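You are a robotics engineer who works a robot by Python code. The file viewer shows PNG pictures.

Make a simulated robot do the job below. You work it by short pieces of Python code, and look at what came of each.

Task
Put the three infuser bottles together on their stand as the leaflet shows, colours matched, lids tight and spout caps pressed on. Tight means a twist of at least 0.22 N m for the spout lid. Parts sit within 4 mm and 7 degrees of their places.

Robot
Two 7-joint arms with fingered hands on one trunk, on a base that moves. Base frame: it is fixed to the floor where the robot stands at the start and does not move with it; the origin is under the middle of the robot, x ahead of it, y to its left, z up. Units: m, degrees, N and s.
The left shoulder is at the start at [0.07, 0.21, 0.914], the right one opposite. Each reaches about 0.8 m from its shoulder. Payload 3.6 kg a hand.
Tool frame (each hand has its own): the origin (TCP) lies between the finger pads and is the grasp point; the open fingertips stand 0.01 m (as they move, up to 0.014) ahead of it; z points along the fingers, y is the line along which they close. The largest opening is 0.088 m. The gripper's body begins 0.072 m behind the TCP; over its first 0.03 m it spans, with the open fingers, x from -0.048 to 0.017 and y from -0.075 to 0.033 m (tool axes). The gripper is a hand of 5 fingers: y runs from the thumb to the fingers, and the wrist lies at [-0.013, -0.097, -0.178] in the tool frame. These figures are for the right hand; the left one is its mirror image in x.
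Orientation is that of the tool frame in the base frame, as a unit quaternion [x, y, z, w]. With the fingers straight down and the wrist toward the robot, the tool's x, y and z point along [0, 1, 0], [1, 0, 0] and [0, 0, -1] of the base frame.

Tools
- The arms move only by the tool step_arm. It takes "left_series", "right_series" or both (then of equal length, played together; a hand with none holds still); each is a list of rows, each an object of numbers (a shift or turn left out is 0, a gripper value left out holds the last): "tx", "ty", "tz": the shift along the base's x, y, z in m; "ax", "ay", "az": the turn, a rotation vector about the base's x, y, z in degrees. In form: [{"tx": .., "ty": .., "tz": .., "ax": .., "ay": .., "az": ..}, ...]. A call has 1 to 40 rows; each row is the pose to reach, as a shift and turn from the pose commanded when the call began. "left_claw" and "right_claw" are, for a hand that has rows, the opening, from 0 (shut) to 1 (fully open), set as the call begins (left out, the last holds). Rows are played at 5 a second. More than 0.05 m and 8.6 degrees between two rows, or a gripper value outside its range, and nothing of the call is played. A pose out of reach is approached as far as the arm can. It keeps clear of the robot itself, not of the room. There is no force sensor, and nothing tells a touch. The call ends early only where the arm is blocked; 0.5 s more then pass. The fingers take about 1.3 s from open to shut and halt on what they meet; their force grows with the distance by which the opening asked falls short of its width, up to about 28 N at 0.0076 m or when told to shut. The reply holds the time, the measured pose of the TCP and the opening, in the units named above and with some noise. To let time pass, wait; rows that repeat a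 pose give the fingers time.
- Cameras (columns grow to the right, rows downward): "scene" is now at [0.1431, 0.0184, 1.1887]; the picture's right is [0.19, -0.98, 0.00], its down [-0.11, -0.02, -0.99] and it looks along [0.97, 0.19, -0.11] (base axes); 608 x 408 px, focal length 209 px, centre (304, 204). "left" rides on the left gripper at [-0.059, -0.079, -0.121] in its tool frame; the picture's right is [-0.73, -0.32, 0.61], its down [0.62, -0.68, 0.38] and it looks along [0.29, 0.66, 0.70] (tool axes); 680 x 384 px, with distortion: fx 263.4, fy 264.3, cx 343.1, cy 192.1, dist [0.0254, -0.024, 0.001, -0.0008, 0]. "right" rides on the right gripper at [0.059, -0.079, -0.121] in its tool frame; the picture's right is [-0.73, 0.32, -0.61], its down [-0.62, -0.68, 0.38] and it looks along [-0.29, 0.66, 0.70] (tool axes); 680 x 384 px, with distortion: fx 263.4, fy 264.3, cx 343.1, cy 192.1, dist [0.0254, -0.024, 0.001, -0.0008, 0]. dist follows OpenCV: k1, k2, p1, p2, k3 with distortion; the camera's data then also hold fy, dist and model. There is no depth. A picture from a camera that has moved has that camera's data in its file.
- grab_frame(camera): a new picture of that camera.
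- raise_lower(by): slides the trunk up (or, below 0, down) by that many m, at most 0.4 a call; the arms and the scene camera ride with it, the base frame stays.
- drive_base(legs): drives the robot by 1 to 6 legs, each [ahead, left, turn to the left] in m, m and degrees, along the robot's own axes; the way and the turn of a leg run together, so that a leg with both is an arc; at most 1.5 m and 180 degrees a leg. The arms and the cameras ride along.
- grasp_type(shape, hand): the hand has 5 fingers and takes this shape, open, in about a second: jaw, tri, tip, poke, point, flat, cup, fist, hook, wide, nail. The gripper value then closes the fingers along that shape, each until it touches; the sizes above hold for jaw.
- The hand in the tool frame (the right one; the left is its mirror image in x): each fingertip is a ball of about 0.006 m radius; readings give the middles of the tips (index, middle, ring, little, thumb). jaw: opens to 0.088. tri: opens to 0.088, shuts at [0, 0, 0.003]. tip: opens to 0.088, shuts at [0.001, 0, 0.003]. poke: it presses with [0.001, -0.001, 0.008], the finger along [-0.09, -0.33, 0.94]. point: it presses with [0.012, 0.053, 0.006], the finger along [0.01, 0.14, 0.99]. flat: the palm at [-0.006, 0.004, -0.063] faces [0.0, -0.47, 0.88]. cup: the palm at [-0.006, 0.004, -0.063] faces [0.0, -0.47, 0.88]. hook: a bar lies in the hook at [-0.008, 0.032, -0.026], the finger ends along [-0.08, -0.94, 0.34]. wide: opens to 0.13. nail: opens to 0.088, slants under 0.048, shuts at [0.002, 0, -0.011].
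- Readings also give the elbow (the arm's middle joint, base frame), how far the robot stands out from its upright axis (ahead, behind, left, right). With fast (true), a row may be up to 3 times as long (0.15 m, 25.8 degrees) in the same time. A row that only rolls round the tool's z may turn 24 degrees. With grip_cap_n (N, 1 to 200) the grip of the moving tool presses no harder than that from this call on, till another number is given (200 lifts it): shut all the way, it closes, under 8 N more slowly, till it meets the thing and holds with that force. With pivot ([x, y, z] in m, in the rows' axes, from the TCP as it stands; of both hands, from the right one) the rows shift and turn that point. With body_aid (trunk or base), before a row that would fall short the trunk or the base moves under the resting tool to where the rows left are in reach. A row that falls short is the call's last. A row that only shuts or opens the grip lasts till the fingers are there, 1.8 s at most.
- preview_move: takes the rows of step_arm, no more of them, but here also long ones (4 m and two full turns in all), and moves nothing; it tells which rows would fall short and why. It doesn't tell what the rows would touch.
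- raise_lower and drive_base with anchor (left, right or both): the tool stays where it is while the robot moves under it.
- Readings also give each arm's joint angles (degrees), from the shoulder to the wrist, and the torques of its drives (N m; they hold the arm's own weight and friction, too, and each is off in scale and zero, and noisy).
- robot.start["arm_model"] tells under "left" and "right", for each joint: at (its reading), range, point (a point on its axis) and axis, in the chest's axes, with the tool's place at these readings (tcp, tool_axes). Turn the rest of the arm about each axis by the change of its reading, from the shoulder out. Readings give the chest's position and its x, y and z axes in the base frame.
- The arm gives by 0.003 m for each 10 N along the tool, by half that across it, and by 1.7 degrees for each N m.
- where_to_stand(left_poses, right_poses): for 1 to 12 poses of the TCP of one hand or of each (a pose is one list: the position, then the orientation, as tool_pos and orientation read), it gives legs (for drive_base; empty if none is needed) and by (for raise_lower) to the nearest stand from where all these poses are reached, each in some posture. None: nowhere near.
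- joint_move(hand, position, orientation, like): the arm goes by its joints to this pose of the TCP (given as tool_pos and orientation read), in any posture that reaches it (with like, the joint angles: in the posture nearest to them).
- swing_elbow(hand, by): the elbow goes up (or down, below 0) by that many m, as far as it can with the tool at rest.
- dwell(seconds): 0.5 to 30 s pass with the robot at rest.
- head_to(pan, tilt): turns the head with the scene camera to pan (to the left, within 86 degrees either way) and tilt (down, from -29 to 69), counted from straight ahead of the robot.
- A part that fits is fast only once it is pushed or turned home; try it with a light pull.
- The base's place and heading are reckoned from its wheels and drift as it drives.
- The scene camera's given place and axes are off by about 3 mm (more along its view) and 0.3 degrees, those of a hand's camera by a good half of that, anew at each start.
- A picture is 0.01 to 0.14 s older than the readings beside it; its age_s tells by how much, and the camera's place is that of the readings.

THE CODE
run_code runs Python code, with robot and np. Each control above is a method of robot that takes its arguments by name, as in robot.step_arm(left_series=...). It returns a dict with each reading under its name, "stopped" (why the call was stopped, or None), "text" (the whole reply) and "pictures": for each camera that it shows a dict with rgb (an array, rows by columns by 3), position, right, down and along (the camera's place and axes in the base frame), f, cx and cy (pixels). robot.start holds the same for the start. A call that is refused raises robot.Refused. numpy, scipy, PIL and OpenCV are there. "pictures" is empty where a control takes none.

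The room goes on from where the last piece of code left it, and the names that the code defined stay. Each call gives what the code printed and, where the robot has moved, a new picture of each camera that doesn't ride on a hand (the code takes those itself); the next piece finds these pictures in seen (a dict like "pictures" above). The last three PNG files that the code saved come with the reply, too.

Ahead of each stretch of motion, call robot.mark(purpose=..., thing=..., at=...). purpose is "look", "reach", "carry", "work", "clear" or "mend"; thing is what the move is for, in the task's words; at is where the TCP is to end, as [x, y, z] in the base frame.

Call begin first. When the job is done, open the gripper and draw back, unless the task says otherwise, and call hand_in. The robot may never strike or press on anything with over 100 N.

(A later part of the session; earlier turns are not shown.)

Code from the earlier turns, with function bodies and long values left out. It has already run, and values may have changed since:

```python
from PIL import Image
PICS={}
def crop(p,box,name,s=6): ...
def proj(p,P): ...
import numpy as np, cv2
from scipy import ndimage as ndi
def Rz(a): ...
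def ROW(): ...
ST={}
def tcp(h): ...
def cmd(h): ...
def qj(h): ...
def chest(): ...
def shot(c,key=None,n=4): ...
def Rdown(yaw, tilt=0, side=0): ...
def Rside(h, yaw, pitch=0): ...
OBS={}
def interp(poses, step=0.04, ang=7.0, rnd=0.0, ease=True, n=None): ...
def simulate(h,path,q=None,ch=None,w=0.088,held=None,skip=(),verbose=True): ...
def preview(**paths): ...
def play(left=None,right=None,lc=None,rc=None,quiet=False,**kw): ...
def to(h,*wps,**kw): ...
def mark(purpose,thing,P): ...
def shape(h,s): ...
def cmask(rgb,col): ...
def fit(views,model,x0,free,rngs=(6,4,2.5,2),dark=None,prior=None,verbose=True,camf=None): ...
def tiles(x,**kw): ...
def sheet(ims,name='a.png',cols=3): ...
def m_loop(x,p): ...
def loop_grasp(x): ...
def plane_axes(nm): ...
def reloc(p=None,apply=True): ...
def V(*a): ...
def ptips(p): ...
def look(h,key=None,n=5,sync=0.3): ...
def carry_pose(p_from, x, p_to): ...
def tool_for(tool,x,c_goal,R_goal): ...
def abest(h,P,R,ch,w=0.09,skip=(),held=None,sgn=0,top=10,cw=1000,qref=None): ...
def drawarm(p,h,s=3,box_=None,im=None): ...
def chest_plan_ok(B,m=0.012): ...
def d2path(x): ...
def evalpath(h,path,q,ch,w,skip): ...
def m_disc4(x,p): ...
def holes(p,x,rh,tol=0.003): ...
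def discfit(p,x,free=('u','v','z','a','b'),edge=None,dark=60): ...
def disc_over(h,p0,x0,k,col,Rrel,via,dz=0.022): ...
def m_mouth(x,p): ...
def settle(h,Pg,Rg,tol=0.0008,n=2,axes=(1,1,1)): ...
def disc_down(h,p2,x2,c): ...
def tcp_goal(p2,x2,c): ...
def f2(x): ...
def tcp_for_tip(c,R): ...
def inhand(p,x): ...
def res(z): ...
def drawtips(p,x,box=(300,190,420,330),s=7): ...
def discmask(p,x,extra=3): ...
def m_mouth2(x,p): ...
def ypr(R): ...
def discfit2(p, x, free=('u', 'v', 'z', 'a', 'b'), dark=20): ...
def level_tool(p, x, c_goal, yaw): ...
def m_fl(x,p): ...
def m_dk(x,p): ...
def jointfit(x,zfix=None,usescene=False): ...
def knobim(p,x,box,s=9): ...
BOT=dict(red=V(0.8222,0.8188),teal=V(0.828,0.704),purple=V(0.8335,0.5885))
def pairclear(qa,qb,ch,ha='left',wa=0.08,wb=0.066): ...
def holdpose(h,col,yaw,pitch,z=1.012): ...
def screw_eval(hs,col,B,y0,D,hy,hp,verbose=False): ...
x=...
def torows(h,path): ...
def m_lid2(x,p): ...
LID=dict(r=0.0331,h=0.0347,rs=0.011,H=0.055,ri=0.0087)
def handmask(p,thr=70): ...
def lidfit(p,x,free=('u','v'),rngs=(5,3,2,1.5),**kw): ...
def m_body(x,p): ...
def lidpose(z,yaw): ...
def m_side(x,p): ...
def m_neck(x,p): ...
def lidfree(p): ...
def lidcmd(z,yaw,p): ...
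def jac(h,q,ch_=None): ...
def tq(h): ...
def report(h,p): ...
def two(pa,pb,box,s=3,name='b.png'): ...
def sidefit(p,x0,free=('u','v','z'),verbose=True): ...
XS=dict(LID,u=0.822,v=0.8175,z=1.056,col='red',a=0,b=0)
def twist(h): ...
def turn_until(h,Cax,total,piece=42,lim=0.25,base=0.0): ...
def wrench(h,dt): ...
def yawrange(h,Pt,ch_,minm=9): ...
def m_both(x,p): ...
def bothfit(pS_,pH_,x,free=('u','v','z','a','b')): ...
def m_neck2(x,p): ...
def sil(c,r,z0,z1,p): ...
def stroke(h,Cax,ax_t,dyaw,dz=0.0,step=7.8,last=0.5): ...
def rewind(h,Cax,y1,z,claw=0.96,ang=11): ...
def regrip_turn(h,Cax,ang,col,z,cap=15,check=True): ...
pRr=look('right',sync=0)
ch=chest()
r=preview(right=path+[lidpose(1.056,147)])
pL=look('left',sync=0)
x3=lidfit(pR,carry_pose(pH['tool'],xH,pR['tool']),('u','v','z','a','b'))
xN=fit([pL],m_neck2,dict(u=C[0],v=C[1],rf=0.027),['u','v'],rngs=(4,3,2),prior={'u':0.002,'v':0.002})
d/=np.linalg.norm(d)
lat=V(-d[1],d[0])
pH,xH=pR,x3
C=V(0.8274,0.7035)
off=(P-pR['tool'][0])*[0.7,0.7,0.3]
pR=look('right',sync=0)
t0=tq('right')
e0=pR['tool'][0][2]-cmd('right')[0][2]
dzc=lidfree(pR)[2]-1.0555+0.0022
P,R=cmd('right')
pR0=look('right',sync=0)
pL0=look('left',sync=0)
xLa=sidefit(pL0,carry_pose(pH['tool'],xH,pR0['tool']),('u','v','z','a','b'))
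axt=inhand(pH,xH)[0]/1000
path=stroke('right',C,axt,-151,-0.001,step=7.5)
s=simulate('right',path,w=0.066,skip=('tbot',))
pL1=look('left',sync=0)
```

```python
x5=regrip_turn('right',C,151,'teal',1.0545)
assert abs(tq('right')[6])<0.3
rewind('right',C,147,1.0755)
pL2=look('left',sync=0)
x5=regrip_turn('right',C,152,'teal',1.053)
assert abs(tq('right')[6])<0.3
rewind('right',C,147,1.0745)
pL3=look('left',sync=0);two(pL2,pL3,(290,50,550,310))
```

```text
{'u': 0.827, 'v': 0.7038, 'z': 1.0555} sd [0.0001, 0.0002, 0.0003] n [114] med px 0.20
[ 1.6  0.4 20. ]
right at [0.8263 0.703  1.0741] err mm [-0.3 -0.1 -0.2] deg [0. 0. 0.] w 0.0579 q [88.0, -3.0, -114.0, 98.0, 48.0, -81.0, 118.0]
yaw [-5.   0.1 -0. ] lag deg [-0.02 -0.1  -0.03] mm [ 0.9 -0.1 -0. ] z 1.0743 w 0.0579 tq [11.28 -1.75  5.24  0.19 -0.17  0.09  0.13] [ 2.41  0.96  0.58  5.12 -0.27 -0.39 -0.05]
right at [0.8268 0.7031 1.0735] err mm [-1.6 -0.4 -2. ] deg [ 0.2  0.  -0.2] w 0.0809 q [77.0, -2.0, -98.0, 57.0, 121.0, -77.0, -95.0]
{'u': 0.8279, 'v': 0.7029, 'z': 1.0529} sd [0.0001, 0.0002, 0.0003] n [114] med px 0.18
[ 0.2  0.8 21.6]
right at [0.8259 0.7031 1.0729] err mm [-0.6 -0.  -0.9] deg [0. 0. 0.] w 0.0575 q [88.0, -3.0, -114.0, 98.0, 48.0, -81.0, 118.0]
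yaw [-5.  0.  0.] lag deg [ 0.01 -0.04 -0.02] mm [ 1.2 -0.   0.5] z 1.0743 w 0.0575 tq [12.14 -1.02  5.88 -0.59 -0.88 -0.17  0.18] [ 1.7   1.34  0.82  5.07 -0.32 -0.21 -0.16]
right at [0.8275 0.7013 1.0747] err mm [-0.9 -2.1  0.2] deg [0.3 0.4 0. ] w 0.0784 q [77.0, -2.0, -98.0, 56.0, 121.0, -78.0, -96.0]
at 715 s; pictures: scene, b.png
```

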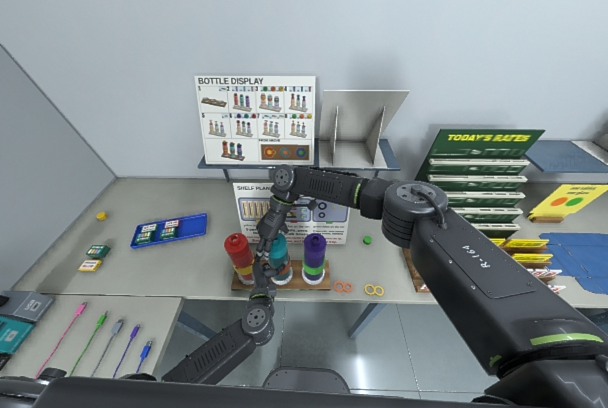

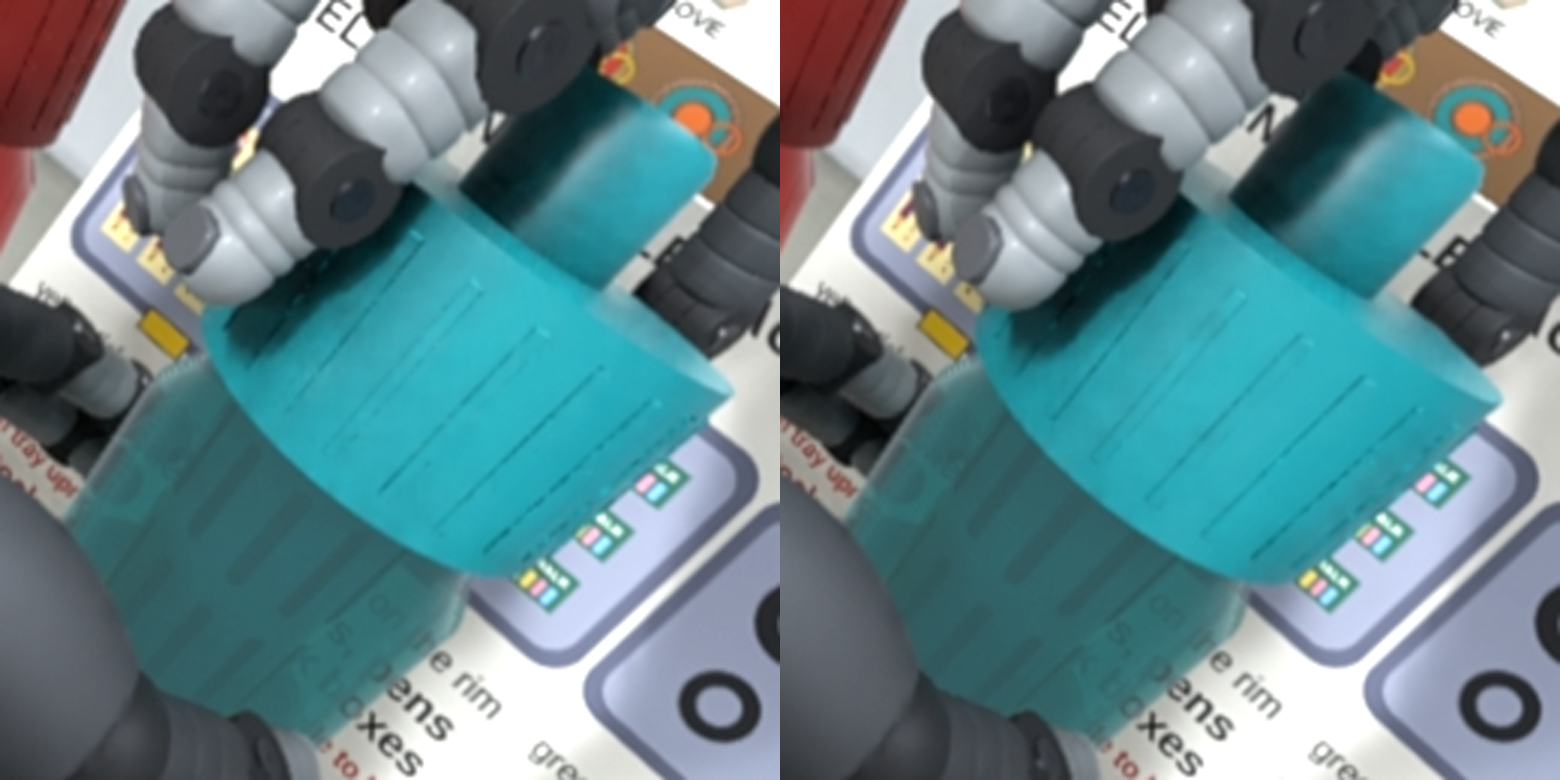

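```python
x5=regrip_turn('right',C,152,'teal',1.0515)
assert abs(tq('right')[6])<0.35
rewind('right',C,147,1.0728)
b7=tq('right')[6];print('free t7',b7)
x5=regrip_turn('right',C,100,'teal',1.05)
if abs(tq('right')[6]-b7)<0.42: print(turn_until('right',C,52,piece=17.4,lim=0.45,base=b7))
print(ST['right_fingertips'])
```

```text
{'u': 0.8283, 'v': 0.7043, 'z': 1.0522} sd [0.0002, 0.0002, 0.0004] n [107] med px 0.16
[-0.3  1.4 23.1]
right at [0.8262 0.7029 1.0717] err mm [-0.3 -0.1 -1.1] deg [ 0.   0.  -0.1] w 0.057 q [88.0, -3.0, -115.0, 98.0, 49.0, -81.0, 118.0]
yaw [-5.1  0.1 -0. ] lag deg [-0.03 -0.06 -0.09] mm [ 1.  -0.5  0.5] z 1.0733 w 0.057 tq [12.11 -0.92  4.91 -0.2  -0.32 -0.29  0.03] [ 1.95  1.53  1.24  4.44 -0.38  0.2   0.05]
right at [0.8279 0.7032 1.0726] err mm [-0.5 -0.2 -0.2] deg [ 0.3  0.5 -0.1] w 0.0812 q [76.0, -2.0, -97.0, 56.0, 121.0, -78.0, -96.0]
free t7 0.04
{'u': 0.8265, 'v': 0.7024, 'z': 1.0518} sd [0.0003, 0.0003, 0.0007] n [106] med px 0.17
[ 0.8 -0.1 21. ]
right at [0.8268 0.7014 1.0721] err mm [-0.4 -1.1  0.4] deg [-0.   0.1  0.1] w 0.0565 q [84.0, 13.0, -109.0, 103.0, 44.0, -50.0, 64.0]
yaw [47.1 -0.   0.1] lag deg [0.02 0.05 0.1 ] mm [ 1.1 -0.2  0.1] z 1.0717 w 0.0565 tq [12.22 -1.38  6.48  0.53 -0.25  0.28  0.17] [ 1.64  1.11  0.98  5.22 -0.31 -0.26 -0.02]
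17.4 k7 -0.79 yaw [29.9  0.4  0.1] lag deg [ 0.25 -0.31  0.31] mm [ 0.7 -1.3  0.1] z 1.0716 w 0.057 tq [11.47 -0.94  5.28  0.5  -0.24 -0.17  0.26] [ 1.86  1.56  1.02  4.66 -0.34  0.21  0.02]
34.8 k7 -0.80 yaw [13.5  0.1  0. ] lag deg [ 0.03 -0.1   1.26] mm [ 0.1 -0.4 -1. ] z 1.0704 w 0.0547 tq [11.72 -1.78  5.47 -0.05 -0.27  0.11  0.73] [ 1.72  0.98  0.43  4.91 -0.29 -0.03  0.  ]
(34.8, True)
[[0.0078, 0.0352, 0.0032], [-0.0071, 0.0362, 0.003], [-0.0215, -0.0021, -0.0546], [-0.0315, -0.0048, -0.0593], [-0.0042, -0.0345, 0.002]]
at 739 s; pictures: scene
```

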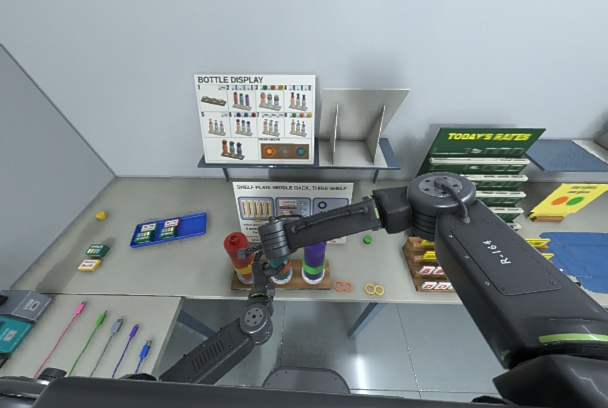

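```python
P,R=cmd('right');mark('clear','teal spout lid',P+[0,0,0.06]);Pl,Rl=cmd('left')
play(right=[(P,R)],rc=1.0,quiet=True);print(tq('right'))
play(left=[(Pl,Rl)],lc=0.93,quiet=True)
pLt=look('left',sync=0);xs=sidefit(pLt,dict(XS,u=0.827,v=0.7035,z=1.049,col='teal'),('u','v','z'))
OBS['tbot']=('c',BOT['teal'],0.0335,0.86,1.084);OBS['tspout']=('c',BOT['teal'],0.012,1.08,1.104)
pl=PICS['loops_r'];LOOP=dict(z=0.85,d=0.0315,R1=0.0182,R2=0.0168,r1=0.013,r2=0.0115,h=0.004)
xo=fit([pl],m_loop,dict(LOOP,u=0.7963,v=0.495,yaw=-91,col='orange'),['u','v','yaw'],rngs=(8,4,2,1.5))
xy=fit([pl],m_loop,dict(LOOP,u=0.783,v=0.39,yaw=-85,col='yellow'),['u','v','yaw'],rngs=(12,8,4,2,1.5))
xy2=fit([pl],m_loop,xy,['u','v','yaw','d','R1','R2','r1','r2','h'],rngs=(2,1.5))
xo2=fit([pl],m_loop,xo,['u','v','yaw','d','R1','R2','r1','r2','h'],rngs=(2,1.5))
xg=fit([PICS['behind'],pl],m_loop,dict(LOOP,u=1.2635,v=0.4073,yaw=170,col='green'),['u','v','yaw'],rngs=(6,4,2,1.5))
sheet(tiles(xo2)+tiles(xy2)+tiles(xg));print(loop_grasp(xo))
```

```text
[11.75 -0.9   5.56  0.68 -0.57 -0.02  0.04]
{'u': 0.8238, 'v': 0.7022, 'z': 1.0478} sd [0.0001, 0.0, 0.0] n [281] med px 0.30
{'u': 0.7969, 'v': 0.4957, 'yaw': -92.8514} sd [0.0001, 0.0001, 0.214] n [322] med px 0.34
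{'u': 0.791, 'v': 0.3875, 'yaw': -95.3177} sd [0.0001, 0.0001, 0.1655] n [373] med px 0.45
{'u': 0.7911, 'v': 0.3881, 'yaw': -95.3175, 'd': 0.0317, 'R1': 0.0184, 'R2': 0.0169, 'r1': 0.0132, 'r2': 0.0115, 'h': -0.0} sd [0.0, 0.0001, 0.1117, 0.0001, 0.0001, 0.0001, 0.0001, 0.0001, 0.0006] n [369] med px 0.09
{'u': 0.7969, 'v': 0.495, 'yaw': -93.0735, 'd': 0.0309, 'R1': 0.0179, 'R2': 0.0164, 'r1': 0.0131, 'r2': 0.0115, 'h': 0.0051} sd [0.0001, 0.0001, 0.1525, 0.0001, 0.0001, 0.0001, 0.0001, 0.0001, 0.0003] n [325] med px 0.09
{'u': 1.2637, 'v': 0.404, 'yaw': 169.4859} sd [0.0002, 0.0002, 0.5624] n [184, 79] med px 0.49
[0.79602018 0.47895207 0.85      ]
at 746 s; pictures: scene, a.png
```

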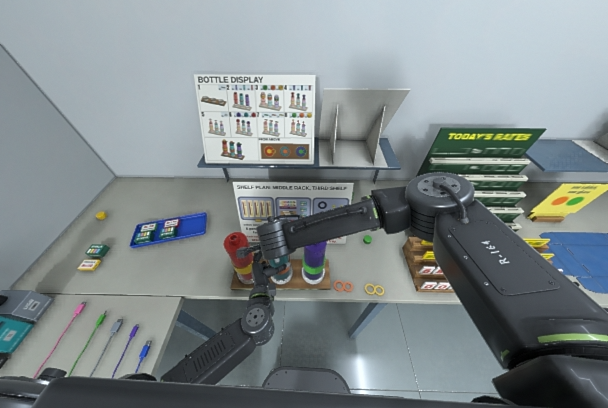

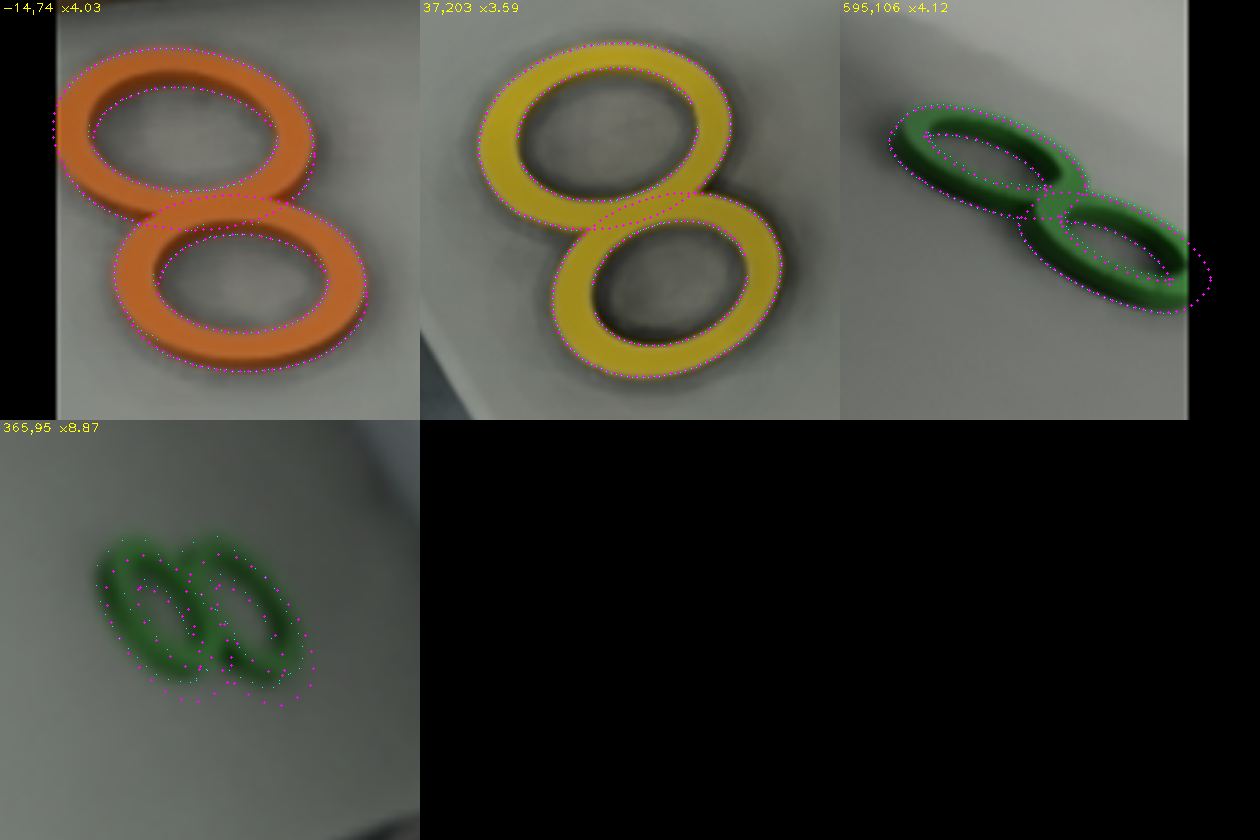

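```python
LOOP=dict(z=0.85,d=0.0312,R1=0.018,R2=0.0165,r1=0.013,r2=0.0115,h=0.0045)
O,ex,ey,w,h=plane_axes('leaf');cen=O+ex*w*0.73+ey*h*0.85
cands=[]
for k,p in list(PICS.items())+[('pL',pL),('pLt',pLt),('pL0',pL0),('pR0',pR0),('pRr',pRr)]:
    try:
        uv=proj(p,cen)[0];d=cen-p['position']
        if d@p['along']>0.05 and 20<uv[0]<p['rgb'].shape[1]-20 and 20<uv[1]<p['rgb'].shape[0]-20:
            a=proj(p,np.array([cen,cen+ex*0.01,cen+ey*0.01]));cands.append((abs(np.linalg.det(a[1:]-a[0]))**0.5,k,p))
    except Exception as e:pass
cands.sort(key=lambda c:-c[0]);print([(round(c[0],1),c[1]) for c in cands[:8]])
def rectc(p,a0,a1,b0,b1,res=0.00025):
    a,b=np.meshgrid(np.arange(a0*w,a1*w,res),np.arange(b0*h,b1*h,res));P=O+a[...,None]*ex+b[...,None]*ey
    uv=proj(p,P.reshape(-1,3)).reshape(a.shape+(2,)).astype(np.float32)-0.5
    return cv2.remap(p['rgb'],uv[...,0],uv[...,1],cv2.INTER_CUBIC)
Image.fromarray(np.vstack([rectc(c[2],0.45,1.0,0.72,1.0) for c in cands[:4]])).save('a.png')
```

```text
[(np.float64(19.1), 'r6'), (np.float64(10.4), 'r20'), (np.float64(9.8), 'l25'), (np.float64(9.8), 'l24'), (np.float64(9.5), 'r14'), (np.float64(9.4), 'l23'), (np.float64(9.3), 'l22'), (np.float64(7.0), 'pL0')]
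at 746 s; pictures: a.png
```

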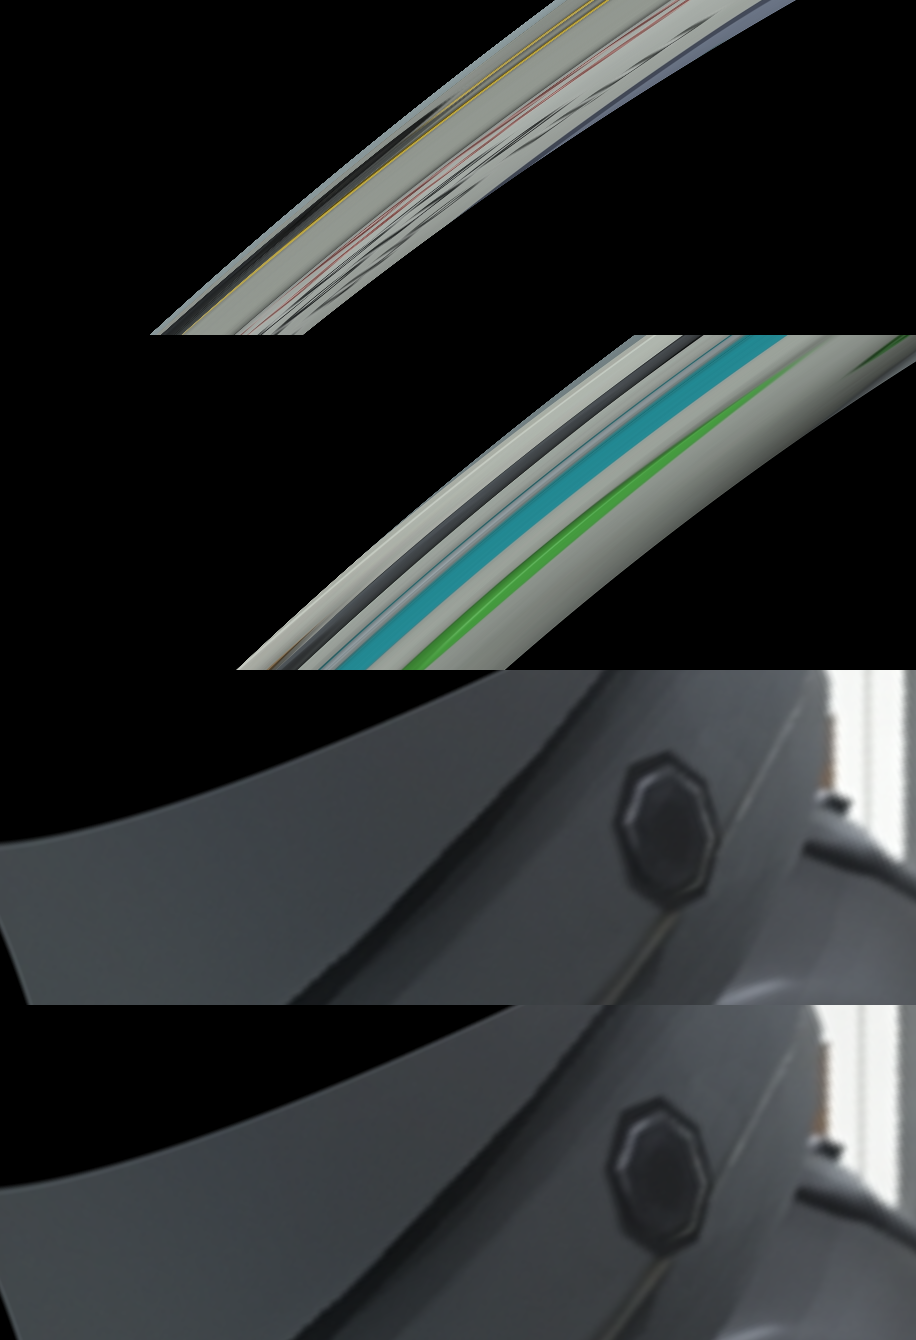

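```python
good=[]
for s,k,p in cands:
    d=cen-p['position']
    if d@p['along']/np.linalg.norm(d)<0.6:continue
    im=rectc(p,0.45,1.0,0.72,1.0,0.001)
    sc=[cmask(im,c).mean() for c in ('red','teal','purple')]
    if min(sc)>0.006 and max(sc)<0.08:good.append((s,k,p))
print([(round(float(g[0]),1),g[1]) for g in good[:10]])
Image.fromarray(np.vstack([rectc(c[2],0.45,1.0,0.72,1.0) for c in good[:4]])).save('a.png')
```

```text
[(6.5, 'r22'), (6.4, 'l33'), (6.4, 'l39'), (6.0, 'l41'), (6.0, 'wr2'), (5.8, 'l36'), (5.6, 's9'), (5.5, 's8'), (5.2, 'l6'), (4.9, 's21')]
at 746 s; pictures: a.png
```

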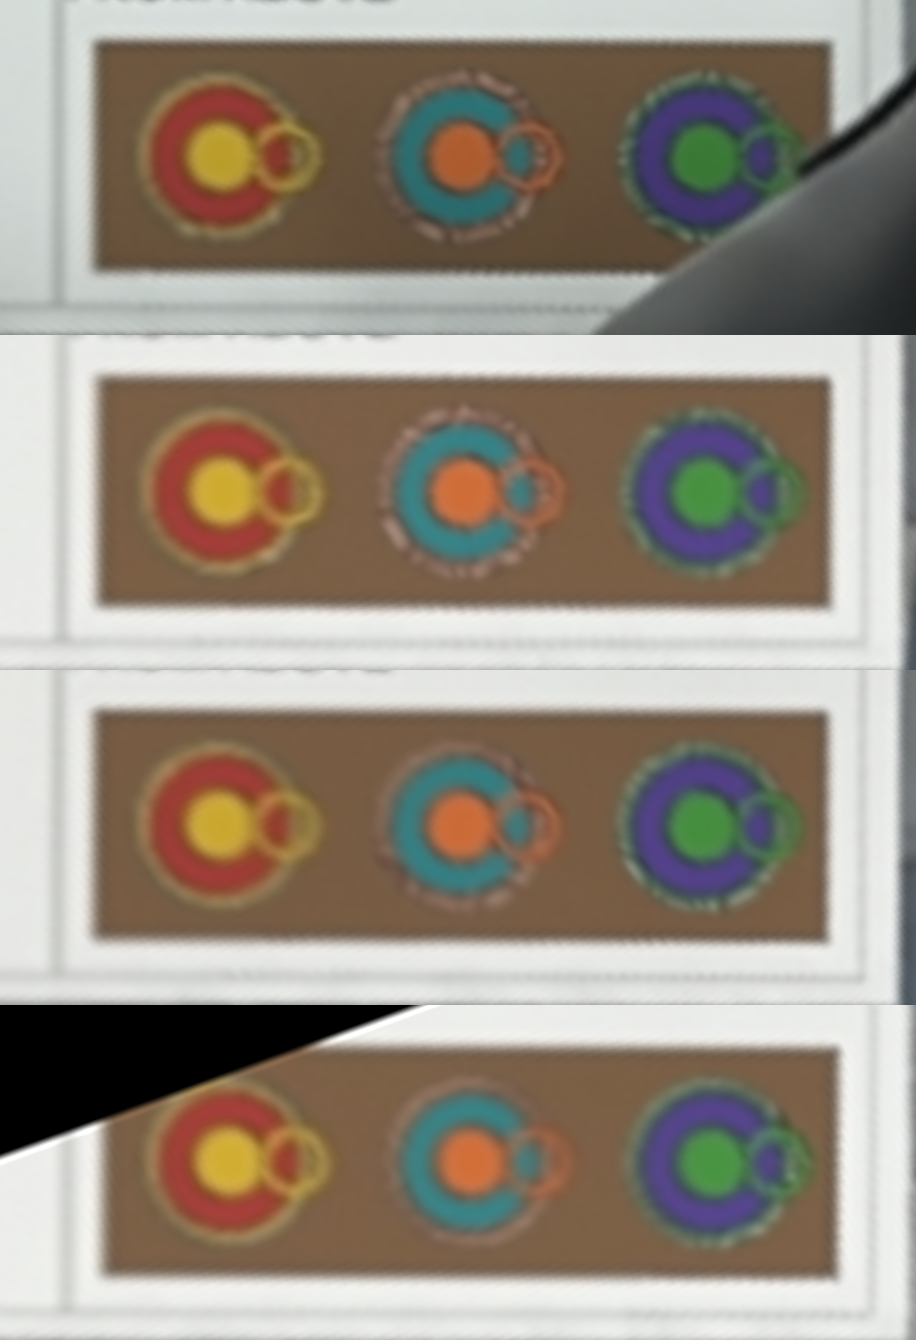

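```python
for s,k,p in good[:4]:
    im=rectc(p,0.45,1.0,0.72,1.0).astype(np.float32)
    Y=im[...,1]-im[...,2]*0.6   # yellow
    m=cmask(im.astype(np.uint8),'yellow')&(im[...,1]>140);lab,nn=ndi.label(ndi.binary_opening(m,np.ones((15,15))));cy,cx=ndi.center_of_mass(lab==1)
    mg_=cmask(im.astype(np.uint8),'green');lab2,nn=ndi.label(ndi.binary_opening(mg_,np.ones((25,25))));gy,gx=ndi.center_of_mass(lab2==1);sc=(gx-cx)/230
    best=max((ndi.map_coordinates(Y,[cy+r*sc*np.sin(th),cx+(d+r*np.cos(th))*sc],order=1).mean(),d,r) for th in [np.radians(np.linspace(-125,125,80))] for d in np.arange(28,35,0.2) for r in np.arange(12,17.5,0.1))
    print(k,'scale',round(sc,3),'ring centre %.1f mid radius %.1f'%best[1:])
```

```text
r22 scale 2.115 ring centre 30.4 mid radius 13.5
l33 scale 2.107 ring centre 30.2 mid radius 13.5
l39 scale 2.108 ring centre 30.8 mid radius 13.2
l41 scale 2.108 ring centre 30.2 mid radius 13.3
at 746 s; pictures: none, as the robot has not moved
```

```python
xo=fit([pl],m_loop,dict(LOOP,u=0.7969,v=0.495,yaw=-93,col='orange'),['u','v','yaw'],rngs=(3,2,1.5));G=loop_grasp(xo);Rg=Rdown(xo['yaw']+90)
P,R=cmd('right');Pl,Rl=cmd('left');ch=chest()
pathR=to('right',(P+[0,0,0.06],Rz(4)@R),(V(0.80,0.60,1.145),Rdown(18)),(V(0.795,0.47,1.10),Rdown(8)),(G+[0,-0.004,0.075],Rg),rnd=1.0,step=0.04);n=len(pathR)
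LP=(V(0.80,0.935,1.235),Rside('left',-45,25))
pathL=to('left',(Pl-Rl[:,2]*0.018-Rl[:,1]*0.003+[0,0,0.02],Rl),(Pl-Rl[:,2]*0.035-Rl[:,1]*0.006+[0,0,0.075],Rside('left',-33,20)),(V(0.795,0.735,1.14),Rside('left',-42,23)),(V(0.84,0.86,1.20),Rside('left',-35,20)),rnd=0.7,n=n-3);pathL=[(Pl,Rl)]*3+pathL
sR=simulate('right',pathR,w=0.088);sL=simulate('left',pathL,w=0.08,skip=('tsl',))
print([q.round().tolist() for q in sR['qs'][::3]]);print([q.round().tolist() for q in sL['qs'][::3]])
print([float(pairclear(a,b,ch,'left',0.08,0.088)[0]) for a,b in zip(sL['qs'],sR['qs'])]);preview(left=pathL,right=pathR)
s=simulate('right',interp([pathR[-1],(G-[0,0,0.004],Rg)]),q=sR['q'],w=0.035,skip=('table',))
```

```text
{'u': 0.7969, 'v': 0.4954, 'yaw': -93.0776} sd [0.0001, 0.0, 0.1626] n [322] med px 0.16
right n 13 ikerr 0.0000 jmargin (6, 6, 0) clear [(0.011, 'tbot', 'tip', 0), (0.017, 'tspout', 'curl', 0), (0.019, 'pspout', 'tip', 5), (0.034, 'pbot', 'tip', 5)] q [72.0, 32.0, -129.0, 110.0, 11.0, -67.0, 121.0]
left n 13 ikerr 0.0000 jmargin (3, 5, 12) clear [(0.004, 'tbot', 'curl', 0), (0.008, 'CHEST', 'fore', 5), (0.009, 'rbot', 'fing', 5), (0.016, 'rsl', 'curl', 0)] q [-16.0, 70.0, -14.0, 142.0, 161.0, 57.0, -20.0]
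[[85.0, 5.0, -108.0, 103.0, 42.0, -75.0, 98.0], [97.0, 20.0, -112.0, 123.0, 46.0, -71.0, 99.0], [99.0, 39.0, -123.0, 134.0, 35.0, -68.0, 102.0], [86.0, 40.0, -129.0, 127.0, 19.0, -68.0, 111.0], [72.0, 32.0, -129.0, 110.0, 11.0, -67.0, 121.0]]
[[-10.0, 25.0, -43.0, 109.0, 114.0, 53.0, -14.0], [-12.0, 27.0, -43.0, 113.0, 115.0, 54.0, -17.0], [-13.0, 37.0, -39.0, 136.0, 134.0, 61.0, -36.0], [-12.0, 54.0, -26.0, 144.0, 154.0, 60.0, -34.0], [-16.0, 70.0, -14.0, 142.0, 161.0, 57.0, -20.0]]
[0.049, 0.058, 0.063, 0.084, 0.087, 0.085, 0.111, 0.151, 0.186, 0.206, 0.237, 0.276, 0.296]
preview: every row is in reach
left fingertips at the last pose, as now bent (base frame): [[1.254, 0.027, 1.206], [1.252, 0.032, 1.191], [1.192, 0.071, 1.196], [1.189, 0.08, 1.189], [1.16, 0.012, 1.199]]
right fingertips at the last pose, as now bent (base frame): [[0.947, -0.256, 0.922], [0.936, -0.266, 0.92], [0.888, -0.234, 0.971], [0.881, -0.239, 0.976], [0.873, -0.187, 0.923]]
right n 2 ikerr 0.0000 jmargin (17, 6, 0) clear [(0.036, 'stand', 'fing', 1), (0.054, 'sockpurple', 'fing', 1), (0.058, 'psl', 'palm', 1), (0.062, 'pbot', 'fing', 1)] q [61.0, 26.0, -130.0, 93.0, 5.0, -60.0, 125.0]
at 746 s; pictures: scene
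```

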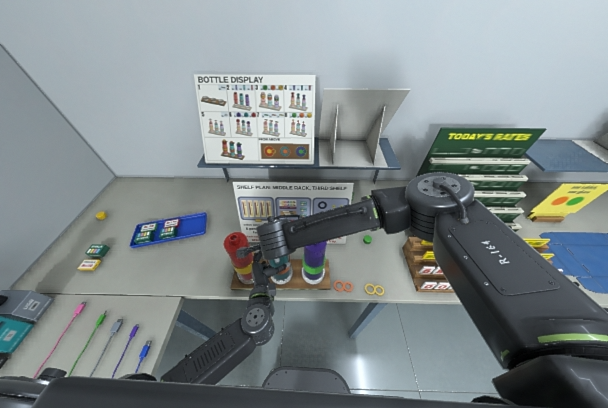

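```python
pathL=to('left',(Pl-Rl[:,2]*0.018-Rl[:,1]*0.003+[0,0,0.02],Rl),(Pl-Rl[:,2]*0.035-Rl[:,1]*0.006+[0,0,0.075],Rside('left',-33,20)),(V(0.805,0.735,1.145),Rside('left',-40,21)),(V(0.89,0.89,1.235),Rside('left',-25,12)),rnd=0.7,n=n);pathL=[(Pl,Rl)]*2+pathL
sL=simulate('left',pathL,w=0.08,skip=('tsl',));r=preview(left=pathL,right=pathR+[pathR[-1]]*2);assert 'every row' in r['text']
mark('reach','orange loop',G-[0,0,0.004])
play(left=pathL,right=pathR)
shape('right','nail')
p=look('right');xo=fit([dict(p,mask=handmask(p))],m_loop,xo,['u','v','yaw'],rngs=(5,3,2,1.5))
pS=shot('scene',n=8);reloc(pS,apply=False)
LIDS={}
for col in ('red','teal','purple'):
    LIDS[col]=fit([pS],m_lid2,dict(LID,u=BOT[col][0],v=BOT[col][1],z=1.0482,col=col),['u','v'],rngs=(3,2,1.5))
sheet(tiles(xo,size=400)+sum([tiles(LIDS[c],size=400) for c in LIDS],[]),cols=4)
```

```text
left n 15 ikerr 0.0000 jmargin (2, 5, 14) clear [(0.004, 'tbot', 'curl', 0), (0.007, 'CHEST', 'fore', 4), (0.01, 'rbot', 'fing', 4), (0.016, 'rsl', 'curl', 0)] q [-4.0, 58.0, -14.0, 136.0, 162.0, 61.0, -25.0]
preview: every row is in reach
left fingertips at the last pose, as now bent (base frame): [[1.31, 0.022, 1.242], [1.307, 0.025, 1.227], [1.241, 0.054, 1.224], [1.237, 0.061, 1.215], [1.22, -0.009, 1.235]]
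right fingertips at the last pose, as now bent (base frame): [[0.947, -0.256, 0.922], [0.936, -0.266, 0.92], [0.888, -0.234, 0.971], [0.881, -0.239, 0.976], [0.873, -0.187, 0.923]]
left at [0.8912 0.8896 1.2354] err mm [ 1.2 -0.4  0.4] deg [ 0.1  0.3 -0.1] w 0.0791 q [-6.0, 56.0, -12.0, 136.0, 163.0, 60.0, -27.0]
right at [0.797  0.4749 0.923 ] err mm [ 1.   0.3 -2. ] deg [-0.  -0.1 -0.1] w 0.0829 q [66.0, 36.0, -123.0, 111.0, 10.0, -68.0, 115.0]
{'u': 0.7984, 'v': 0.4944, 'yaw': -92.9509} sd [0.0001, 0.0001, 0.1994] n [272] med px 0.20
drift [-0.0002 -0.0001  0.0019] n 224 med 0.04
{'u': 0.8221, 'v': 0.8181} sd [0.0004, 0.0004] n [99] med px 0.18
{'u': 0.8262, 'v': 0.7026} sd [0.0004, 0.0004] n [110] med px 0.20
{'u': 0.8326, 'v': 0.5885} sd [0.0004, 0.0004] n [101] med px 0.21
at 750 s; pictures: scene, a.png
```

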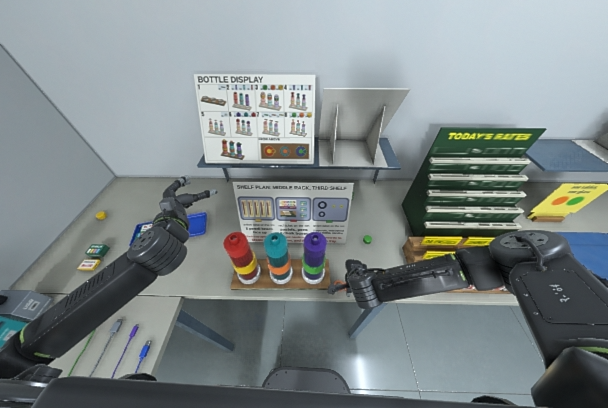

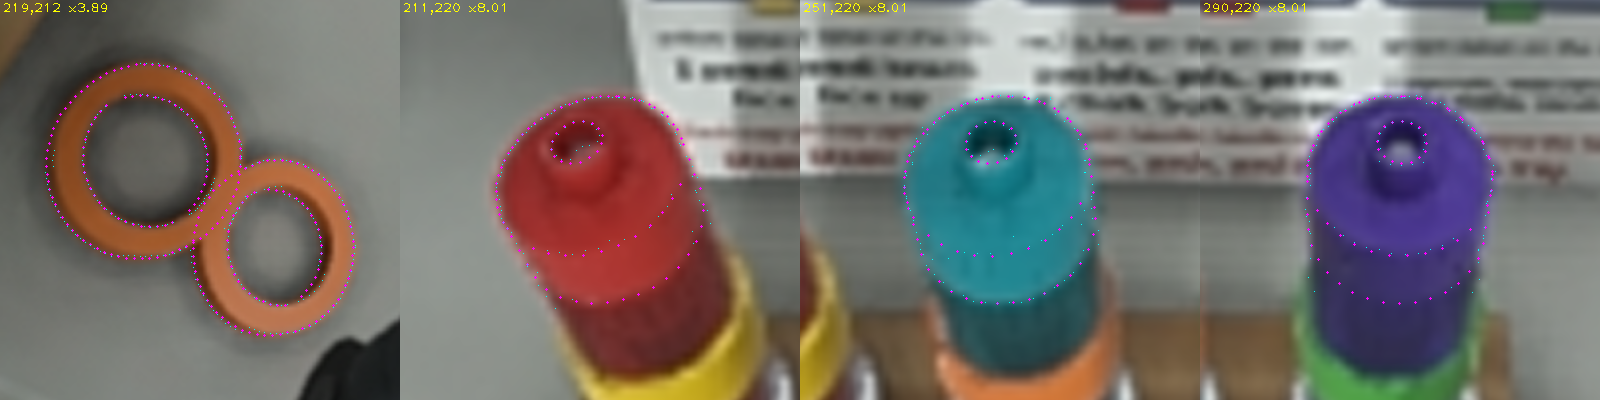

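```python
G=loop_grasp(xo);Rg=Rdown(xo['yaw']+90)
play(right=to('right',(G+[0,0,0.03],Rg),(G+[0,0,0.008],Rg),step=0.018,rnd=0.5),rc=0.40)
p=look('right',sync=0);xo=fit([dict(p,mask=handmask(p))],m_loop,xo,['u','v','yaw'],rngs=(5,3,2,1.5));G=loop_grasp(xo)
T=ptips(p);print(ST['right_fingertips'],'\n',T[[0,4]].round(4),'mid-G',(T[[0,4]].mean(0)-G).round(4),tq('right'))
sheet(tiles(xo,size=600,pts=T[[0,4]],pad=30))
```

```text
right at [0.7957 0.4768 0.8579] err mm [-1.9 -0.9 -0.1] deg [-0.  -0.1 -0.2] w 0.0366 q [59.0, 30.0, -124.0, 97.0, 4.0, -62.0, 119.0]
{'u': 0.7975, 'v': 0.4954, 'yaw': -92.128} sd [0.0001, 0.0001, 0.3675] n [69] med px 0.23
[[0.0011, 0.0236, -0.0113], [-0.0076, -0.0028, -0.04], [-0.0209, -0.0067, -0.0461], [-0.0304, -0.0068, -0.0516], [0.0016, -0.0239, -0.0123]] 
 [[0.8197 0.4773 0.8701]
 [0.7723 0.4803 0.8711]] mid-G [-0.0009  0.0001  0.0206] [ 9.8   0.84  3.18  1.69 -0.46 -0.23  0.06]
at 752 s; pictures: scene, a.png
```

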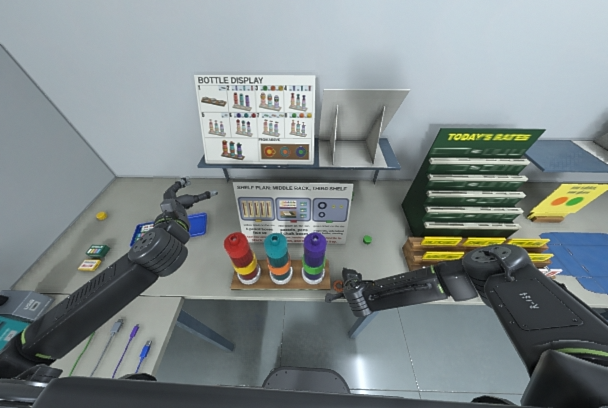

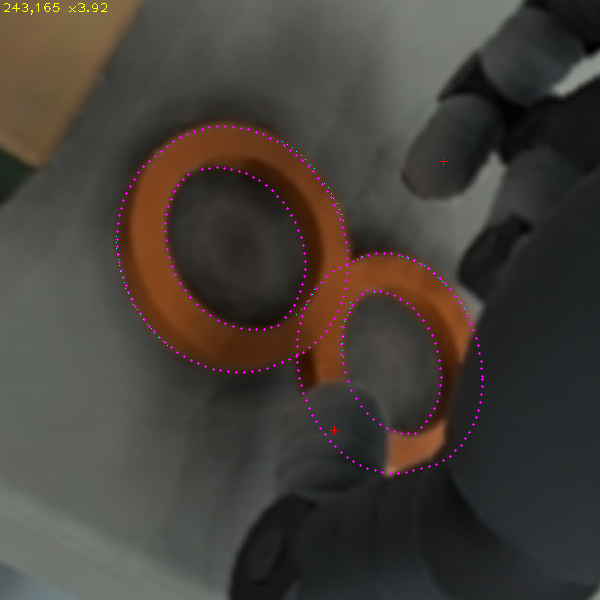

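```python
t0=tq('right');P,R=cmd('right');d=V(0.0007,0,0);dz=p['tool'][0][2]-0.8445
play(right=[(P+d-[0,0,dz*s],R) for s in (0.5,0.85,1.0)]);print((tq('right')-t0).round(2))
P,R=cmd('right');play(right=[(P,R)],rc=0,grip_cap_n=5);print(ST['right_fingertips'])
p0=look('right',sync=0);x0=fit([dict(p0,mask=handmask(p0))],m_loop,xo,['u','v','yaw'],rngs=(6,4,2,1.5))
mark('carry','orange loop',V(BOT['teal'][0],BOT['teal'][1]-0.0165,1.081))
play(right=[(P+[0,0,0.008*i],R) for i in (1,2,3)])
p1=look('right');xc=carry_pose(p0['tool'],x0,p1['tool'])
def loopfit(p,x,free=('u','v','z','yaw','a','b'),rngs=(5,3,2,1.5),thr=70):
    x={k:v for k,v in x.items() if k[0]!='_'};x.setdefault('a',0);x.setdefault('b',0)
    return fit([dict(p,mask=handmask(p,thr))],m_loop,x,list(free),rngs=rngs,prior={k:s for k,s in (('z',0.0015),('a',6),('b',6)) if k in free})
x1=loopfit(p1,xc);print(inhand(p0,x0),inhand(p1,x1))
sheet(tiles(x0,size=500,pad=20)+tiles(x1,size=500,pad=20))
```

```text
right at [0.7964 0.4772 0.8443] err mm [-1.8 -0.4  0.6] deg [-0.1 -0.2 -0.2] w 0.0368 q [57.0, 29.0, -124.0, 94.0, 3.0, -60.0, 120.0]
[-0.93  0.99 -0.65  0.35  0.3   0.08 -0.04]
right at [0.7959 0.4775 0.8442] err mm [-2.3 -0.2  0.5] deg [-0.1 -0.2 -0.2] w 0.02 q [57.0, 29.0, -124.0, 94.0, 3.0, -61.0, 120.0]
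[[0.002, 0.0143, -0.0108], [-0.0076, -0.0028, -0.04], [-0.0211, -0.006, -0.0469], [-0.0314, -0.0067, -0.0516], [0.0008, -0.0183, -0.0105]]
{'u': 0.7974, 'v': 0.4932, 'yaw': -90.1914} sd [0.0002, 0.0002, 1.8014] n [23] med px 0.09
right at [0.7966 0.4767 0.8677] err mm [-1.6 -0.9  0. ] deg [-0.  -0.1 -0.2] w 0.0174 q [60.0, 31.0, -124.0, 99.0, 5.0, -63.0, 119.0]
{'u': 0.7977, 'v': 0.4959, 'z': 0.8725, 'yaw': -93.5057, 'a': -0.8815, 'b': 0.4316} sd [0.0003, 0.0002, 0.0005, 0.5521, 0.6968, 0.5843] n [112] med px 0.11
(array([17.4, -0.9, -3.4]), array([-0.001,  0.002, -1.   ])) (array([18.3, -1.2, -4.5]), array([ 0.016,  0.008, -1.   ]))
at 755 s; pictures: scene, a.png
```

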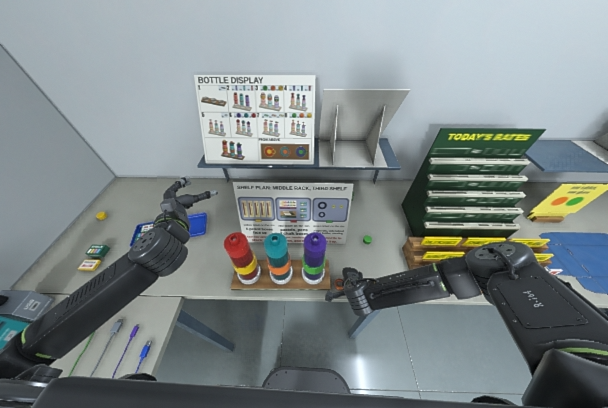

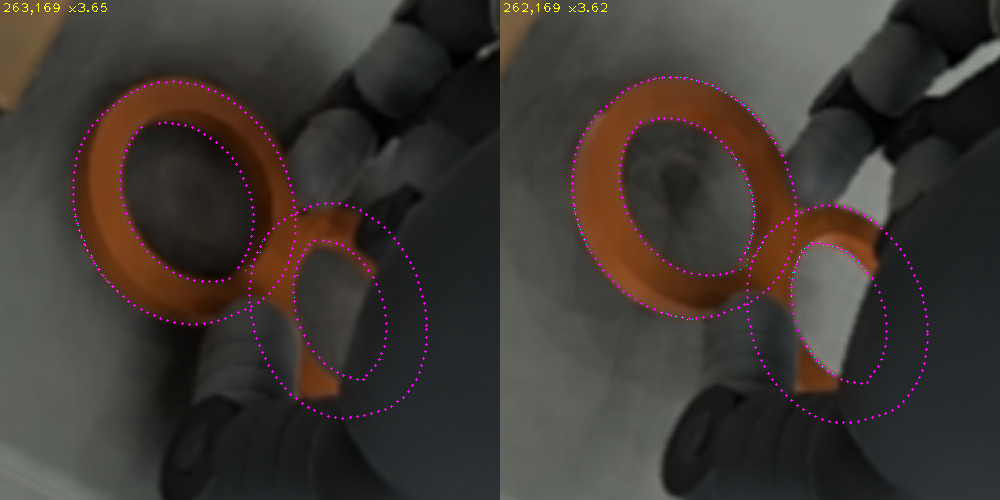

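```python
pH,xH=p1,x1;hb=np.array([[0.018,0,-0.007,0.012],[0.03,0,-0.007,0.007],[-0.014,0,-0.007,0.012]])
LY=2.86-90;LTOP=1.0482+0.0347;STOP=1.0482+0.055
def looppose(c,z,yaw=LY): return tool_for(pH['tool'],xH,V(c[0],c[1],z),Rz(yaw-xH['yaw']))
C=V(0.8268,0.7032);Pe,Re=looppose(C,STOP+0.006);print(Pe,ypr(Re));P,R=cmd('right')
path=to('right',(V(0.81,0.47,1.0),Rz(4)@R),(V(0.825,0.50,1.125),Rz(8)@Re),(V(0.83,0.62,1.128),Rz(6)@Re),(Pe+[0,-0.004,0.006],Re),rnd=0.9,step=0.04)
s=simulate('right',path,w=0.018,held=hb);print([q.round().tolist() for q in s['qs'][::3]]);preview(right=path+[looppose(C,LTOP)]);print(pairclear(qj('left'),s['q'],ch,'left',0.08,0.02))
```

```text
[0.84478718 0.70660183 1.10446146] [96.7  0.4  0.9]
right n 25 ikerr 0.0001 jmargin (0, 3, 12) clear [(0.002, 'tspout', 'held', 24), (0.018, 'pspout', 'held', 20), (0.021, 'tbot', 'held', 24), (0.029, 'stand', 'held', 0)] q [94.0, 10.0, -115.0, 83.0, -55.0, 35.0, 136.0]
[[63.0, 32.0, -124.0, 102.0, 7.0, -64.0, 117.0], [78.0, 41.0, -124.0, 120.0, 17.0, -66.0, 107.0], [87.0, 45.0, -128.0, 123.0, 20.0, -50.0, 91.0], [98.0, 45.0, -135.0, 121.0, 29.0, -30.0, 71.0], [111.0, 38.0, -147.0, 116.0, 56.0, -9.0, 38.0], [100.0, 46.0, -125.0, 110.0, -64.0, 29.0, 138.0], [96.0, 43.0, -115.0, 102.0, -54.0, 46.0, 116.0], [96.0, 26.0, -114.0, 96.0, -54.0, 41.0, 126.0], [94.0, 10.0, -115.0, 83.0, -55.0, 35.0, 136.0]]
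preview: every row is in reach
right fingertips at the last pose, as now bent (base frame): [[1.11, -0.078, 1.088], [1.108, -0.099, 1.126], [1.117, -0.109, 1.13], [1.123, -0.115, 1.134], [1.091, -0.103, 1.089]]
(np.float64(0.111), 'tip', 'palm')
at 755 s; pictures: scene
```

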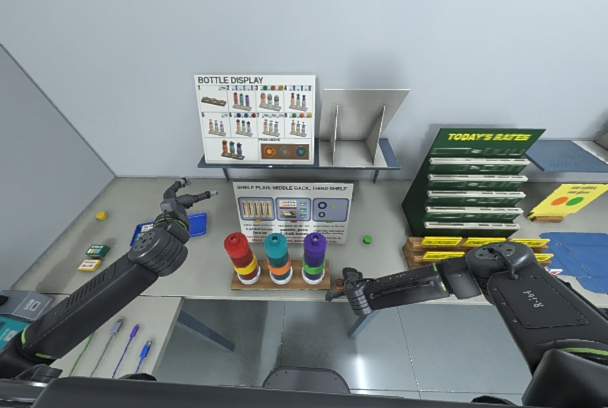

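```python
import inspect, time
def looppose(c,z,yaw=LY):
    return tool_for(pH['tool'],xH,V(c[0],c[1],z),Rz(yaw))
C=np.array([0.8268,0.7032])
for z in (LTOP+0.001,STOP+0.006):
    P,R=looppose(C,z); print(P,ypr(R))
    for r in abest('right',P,R,chest(),w=0.01,skip=('tspout',),top=3): print(r)
print(tcp('right'),qj('right'),chest())
print(LIDS.keys(), {k:(round(v['u'],4),round(v['v'],4)) for k,v in LIDS.items()})
```

```text
[0.82909559 0.68503846 1.07916146] [3.2 0.4 0.9]
1.0
18
(0.001, 'tbot', 'tip')
[103, -5, -128, 103, 53, -63, 124]
[0.82909559 0.68503846 1.10446146] [3.2 0.4 0.9]
18.4
18
(0.026, 'tbot', 'tip')
[107, -5, -126, 105, 56, -63, 123]
(array([0.79664104, 0.4767415 , 0.8677    ]), array([[ 0.05507601,  0.99848051,  0.00181755],
       [ 0.9984819 , -0.05507457, -0.00083284],
       [-0.00073147,  0.00186066, -0.999998  ]])) [  60.1   30.7 -124.    98.8    5.   -62.9  118.8] (array([0.38394746, 0.59937105, 1.3939    ]), array([[ 0.99999546,  0.00228961,  0.00196111],
       [-0.00229079,  0.9999972 ,  0.00059787],
       [-0.00195974, -0.00060236,  0.9999979 ]]))
dict_keys(['red', 'teal', 'purple']) {'red': (0.8221, 0.8181), 'teal': (0.8262, 0.7026), 'purple': (0.8326, 0.5885)}
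at 755 s; pictures: none, as the robot has not moved
```

```python
P1,R1=looppose(C,STOP+0.008)
P0,R0=cmd('right')
path=to('right',(V(0.803,0.47,1.0),R0),(V(0.822,0.50,1.135),R1),(V(0.829,0.64,1.135),R1),(P1,R1),rnd=0.04)
print(len(path))
simulate('right',path,w=0.01,held=hb,skip=('tspout',))
print(preview(right=path))
print(pairclear(qj('left'),np.array([107,-5,-126,105,56,-63,123.]),chest(),'left',0.08,0.01))
```

```text
13
right n 13 ikerr 0.0000 jmargin (7, 6, 8) clear [(0.017, 'tbot', 'held', 12), (0.026, 'pspout', 'held', 8), (0.029, 'stand', 'held', 0), (0.034, 'pbot', 'held', 5)] q [99.0, 0.0, -119.0, 105.0, 52.0, -71.0, 117.0]
preview: every row is in reach
right fingertips at the last pose, as now bent (base frame): [[1.089, -0.103, 1.116], [1.069, -0.1, 1.154], [1.058, -0.108, 1.159], [1.051, -0.114, 1.162], [1.065, -0.083, 1.117]]
{'stopped': None, 'text': 'every row is in reach\nright fingertips at the last pose, as now bent (base frame): [[1.089, -0.103, 1.116], [1.069, -0.1, 1.154], [1.058, -0.108, 1.159], [1.051, -0.114, 1.162], [1.065, -0.083, 1.117]]', 'every row is in reach': '', 'right fingertips at the last pose, as now bent (base frame)': [[1.089, -0.103, 1.116], [1.069, -0.1, 1.154], [1.058, -0.108, 1.159], [1.051, -0.114, 1.162], [1.065, -0.083, 1.117]], 'pictures': {}}
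(np.float64(0.065), 'wrist', 'cam')
at 755 s; pictures: scene
```

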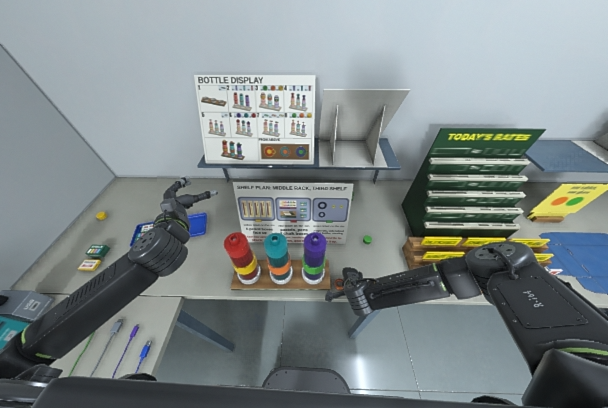

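```python
mark('carry','orange loop',looppose(C,LTOP+0.001)[0])
r=play(right=path)
print(tcp('right')[0],ypr(tcp('right')[1]),qj('right'))
p=look('right')
x=carry_pose(pH,xH,p)
print({k:(round(v,4) if isinstance(v,float) else v) for k,v in x.items() if not k.startswith('_')})
from PIL import Image
Image.fromarray(p['rgb']).resize((1360,768),Image.LANCZOS).save('a.png')
```

```text
right at [0.8284 0.6861 1.1066] err mm [-0.7  1.1  0.1] deg [ 0.  0. -0.] w 0.0172 q [100.0, 0.0, -119.0, 106.0, 52.0, -71.0, 117.0]
[0.82837992 0.68612081 1.1066    ] [3.2 0.4 0.9] [  99.9    0.3 -118.8  106.4   52.4  -71.2  117. ]
Traceback (most recent call last):
  File "code247", line 5, in <module>
    x=carry_pose(pH,xH,p)
  File "code46", line 4, in carry_pose
    c,Rs=pose_of(x);M=p_to[1]@p_from[1].T;c2=M@(c-p_from[0])+p_to[0];e=Rot.from_matrix(M@Rs).as_euler('XYZ',degrees=True)
                      ~~~~^^^
KeyError: 1
at 758 s; pictures: scene
```

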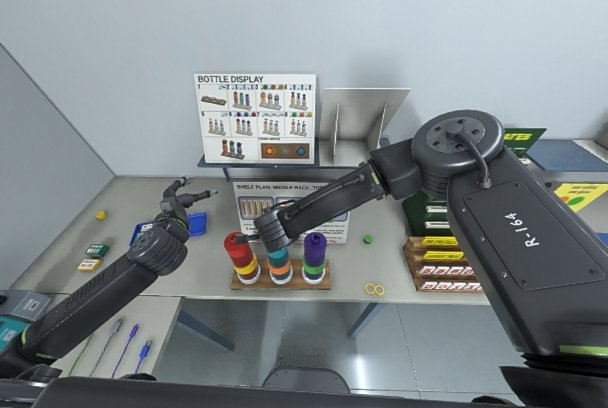

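```python
from PIL import Image
x=carry_pose(pH['tool'],xH,p['tool'])
def sx(x): return {k:(round(float(v),4) if isinstance(v,(float,np.floating)) else v) for k,v in x.items() if not k.startswith('_')}
print(sx(x))
Image.fromarray(p['rgb']).resize((1360,768),Image.LANCZOS).save('a.png')
x2=loopfit(p,x,free=('u','v','yaw'))
print(sx(x2))
tiles(x2)
```

```text
{'z': 1.1123, 'd': 0.0312, 'R1': 0.018, 'R2': 0.0165, 'r1': 0.013, 'r2': 0.0115, 'h': 0.0045, 'u': 0.8261, 'v': 0.7057, 'yaw': -87.1362, 'col': 'orange', 'a': -0.0003, 'b': 0.0114}
{'u': 0.8257, 'v': 0.7057, 'yaw': -85.7883} sd [0.0001, 0.0001, 0.2801] n [199] med px 0.22
{'z': 1.1123, 'd': 0.0312, 'R1': 0.018, 'R2': 0.0165, 'r1': 0.013, 'r2': 0.0115, 'h': 0.0045, 'u': 0.8257, 'v': 0.7057, 'yaw': -85.7883, 'col': 'orange', 'a': -0.0003, 'b': 0.0114}
at 758 s; pictures: a.png
```

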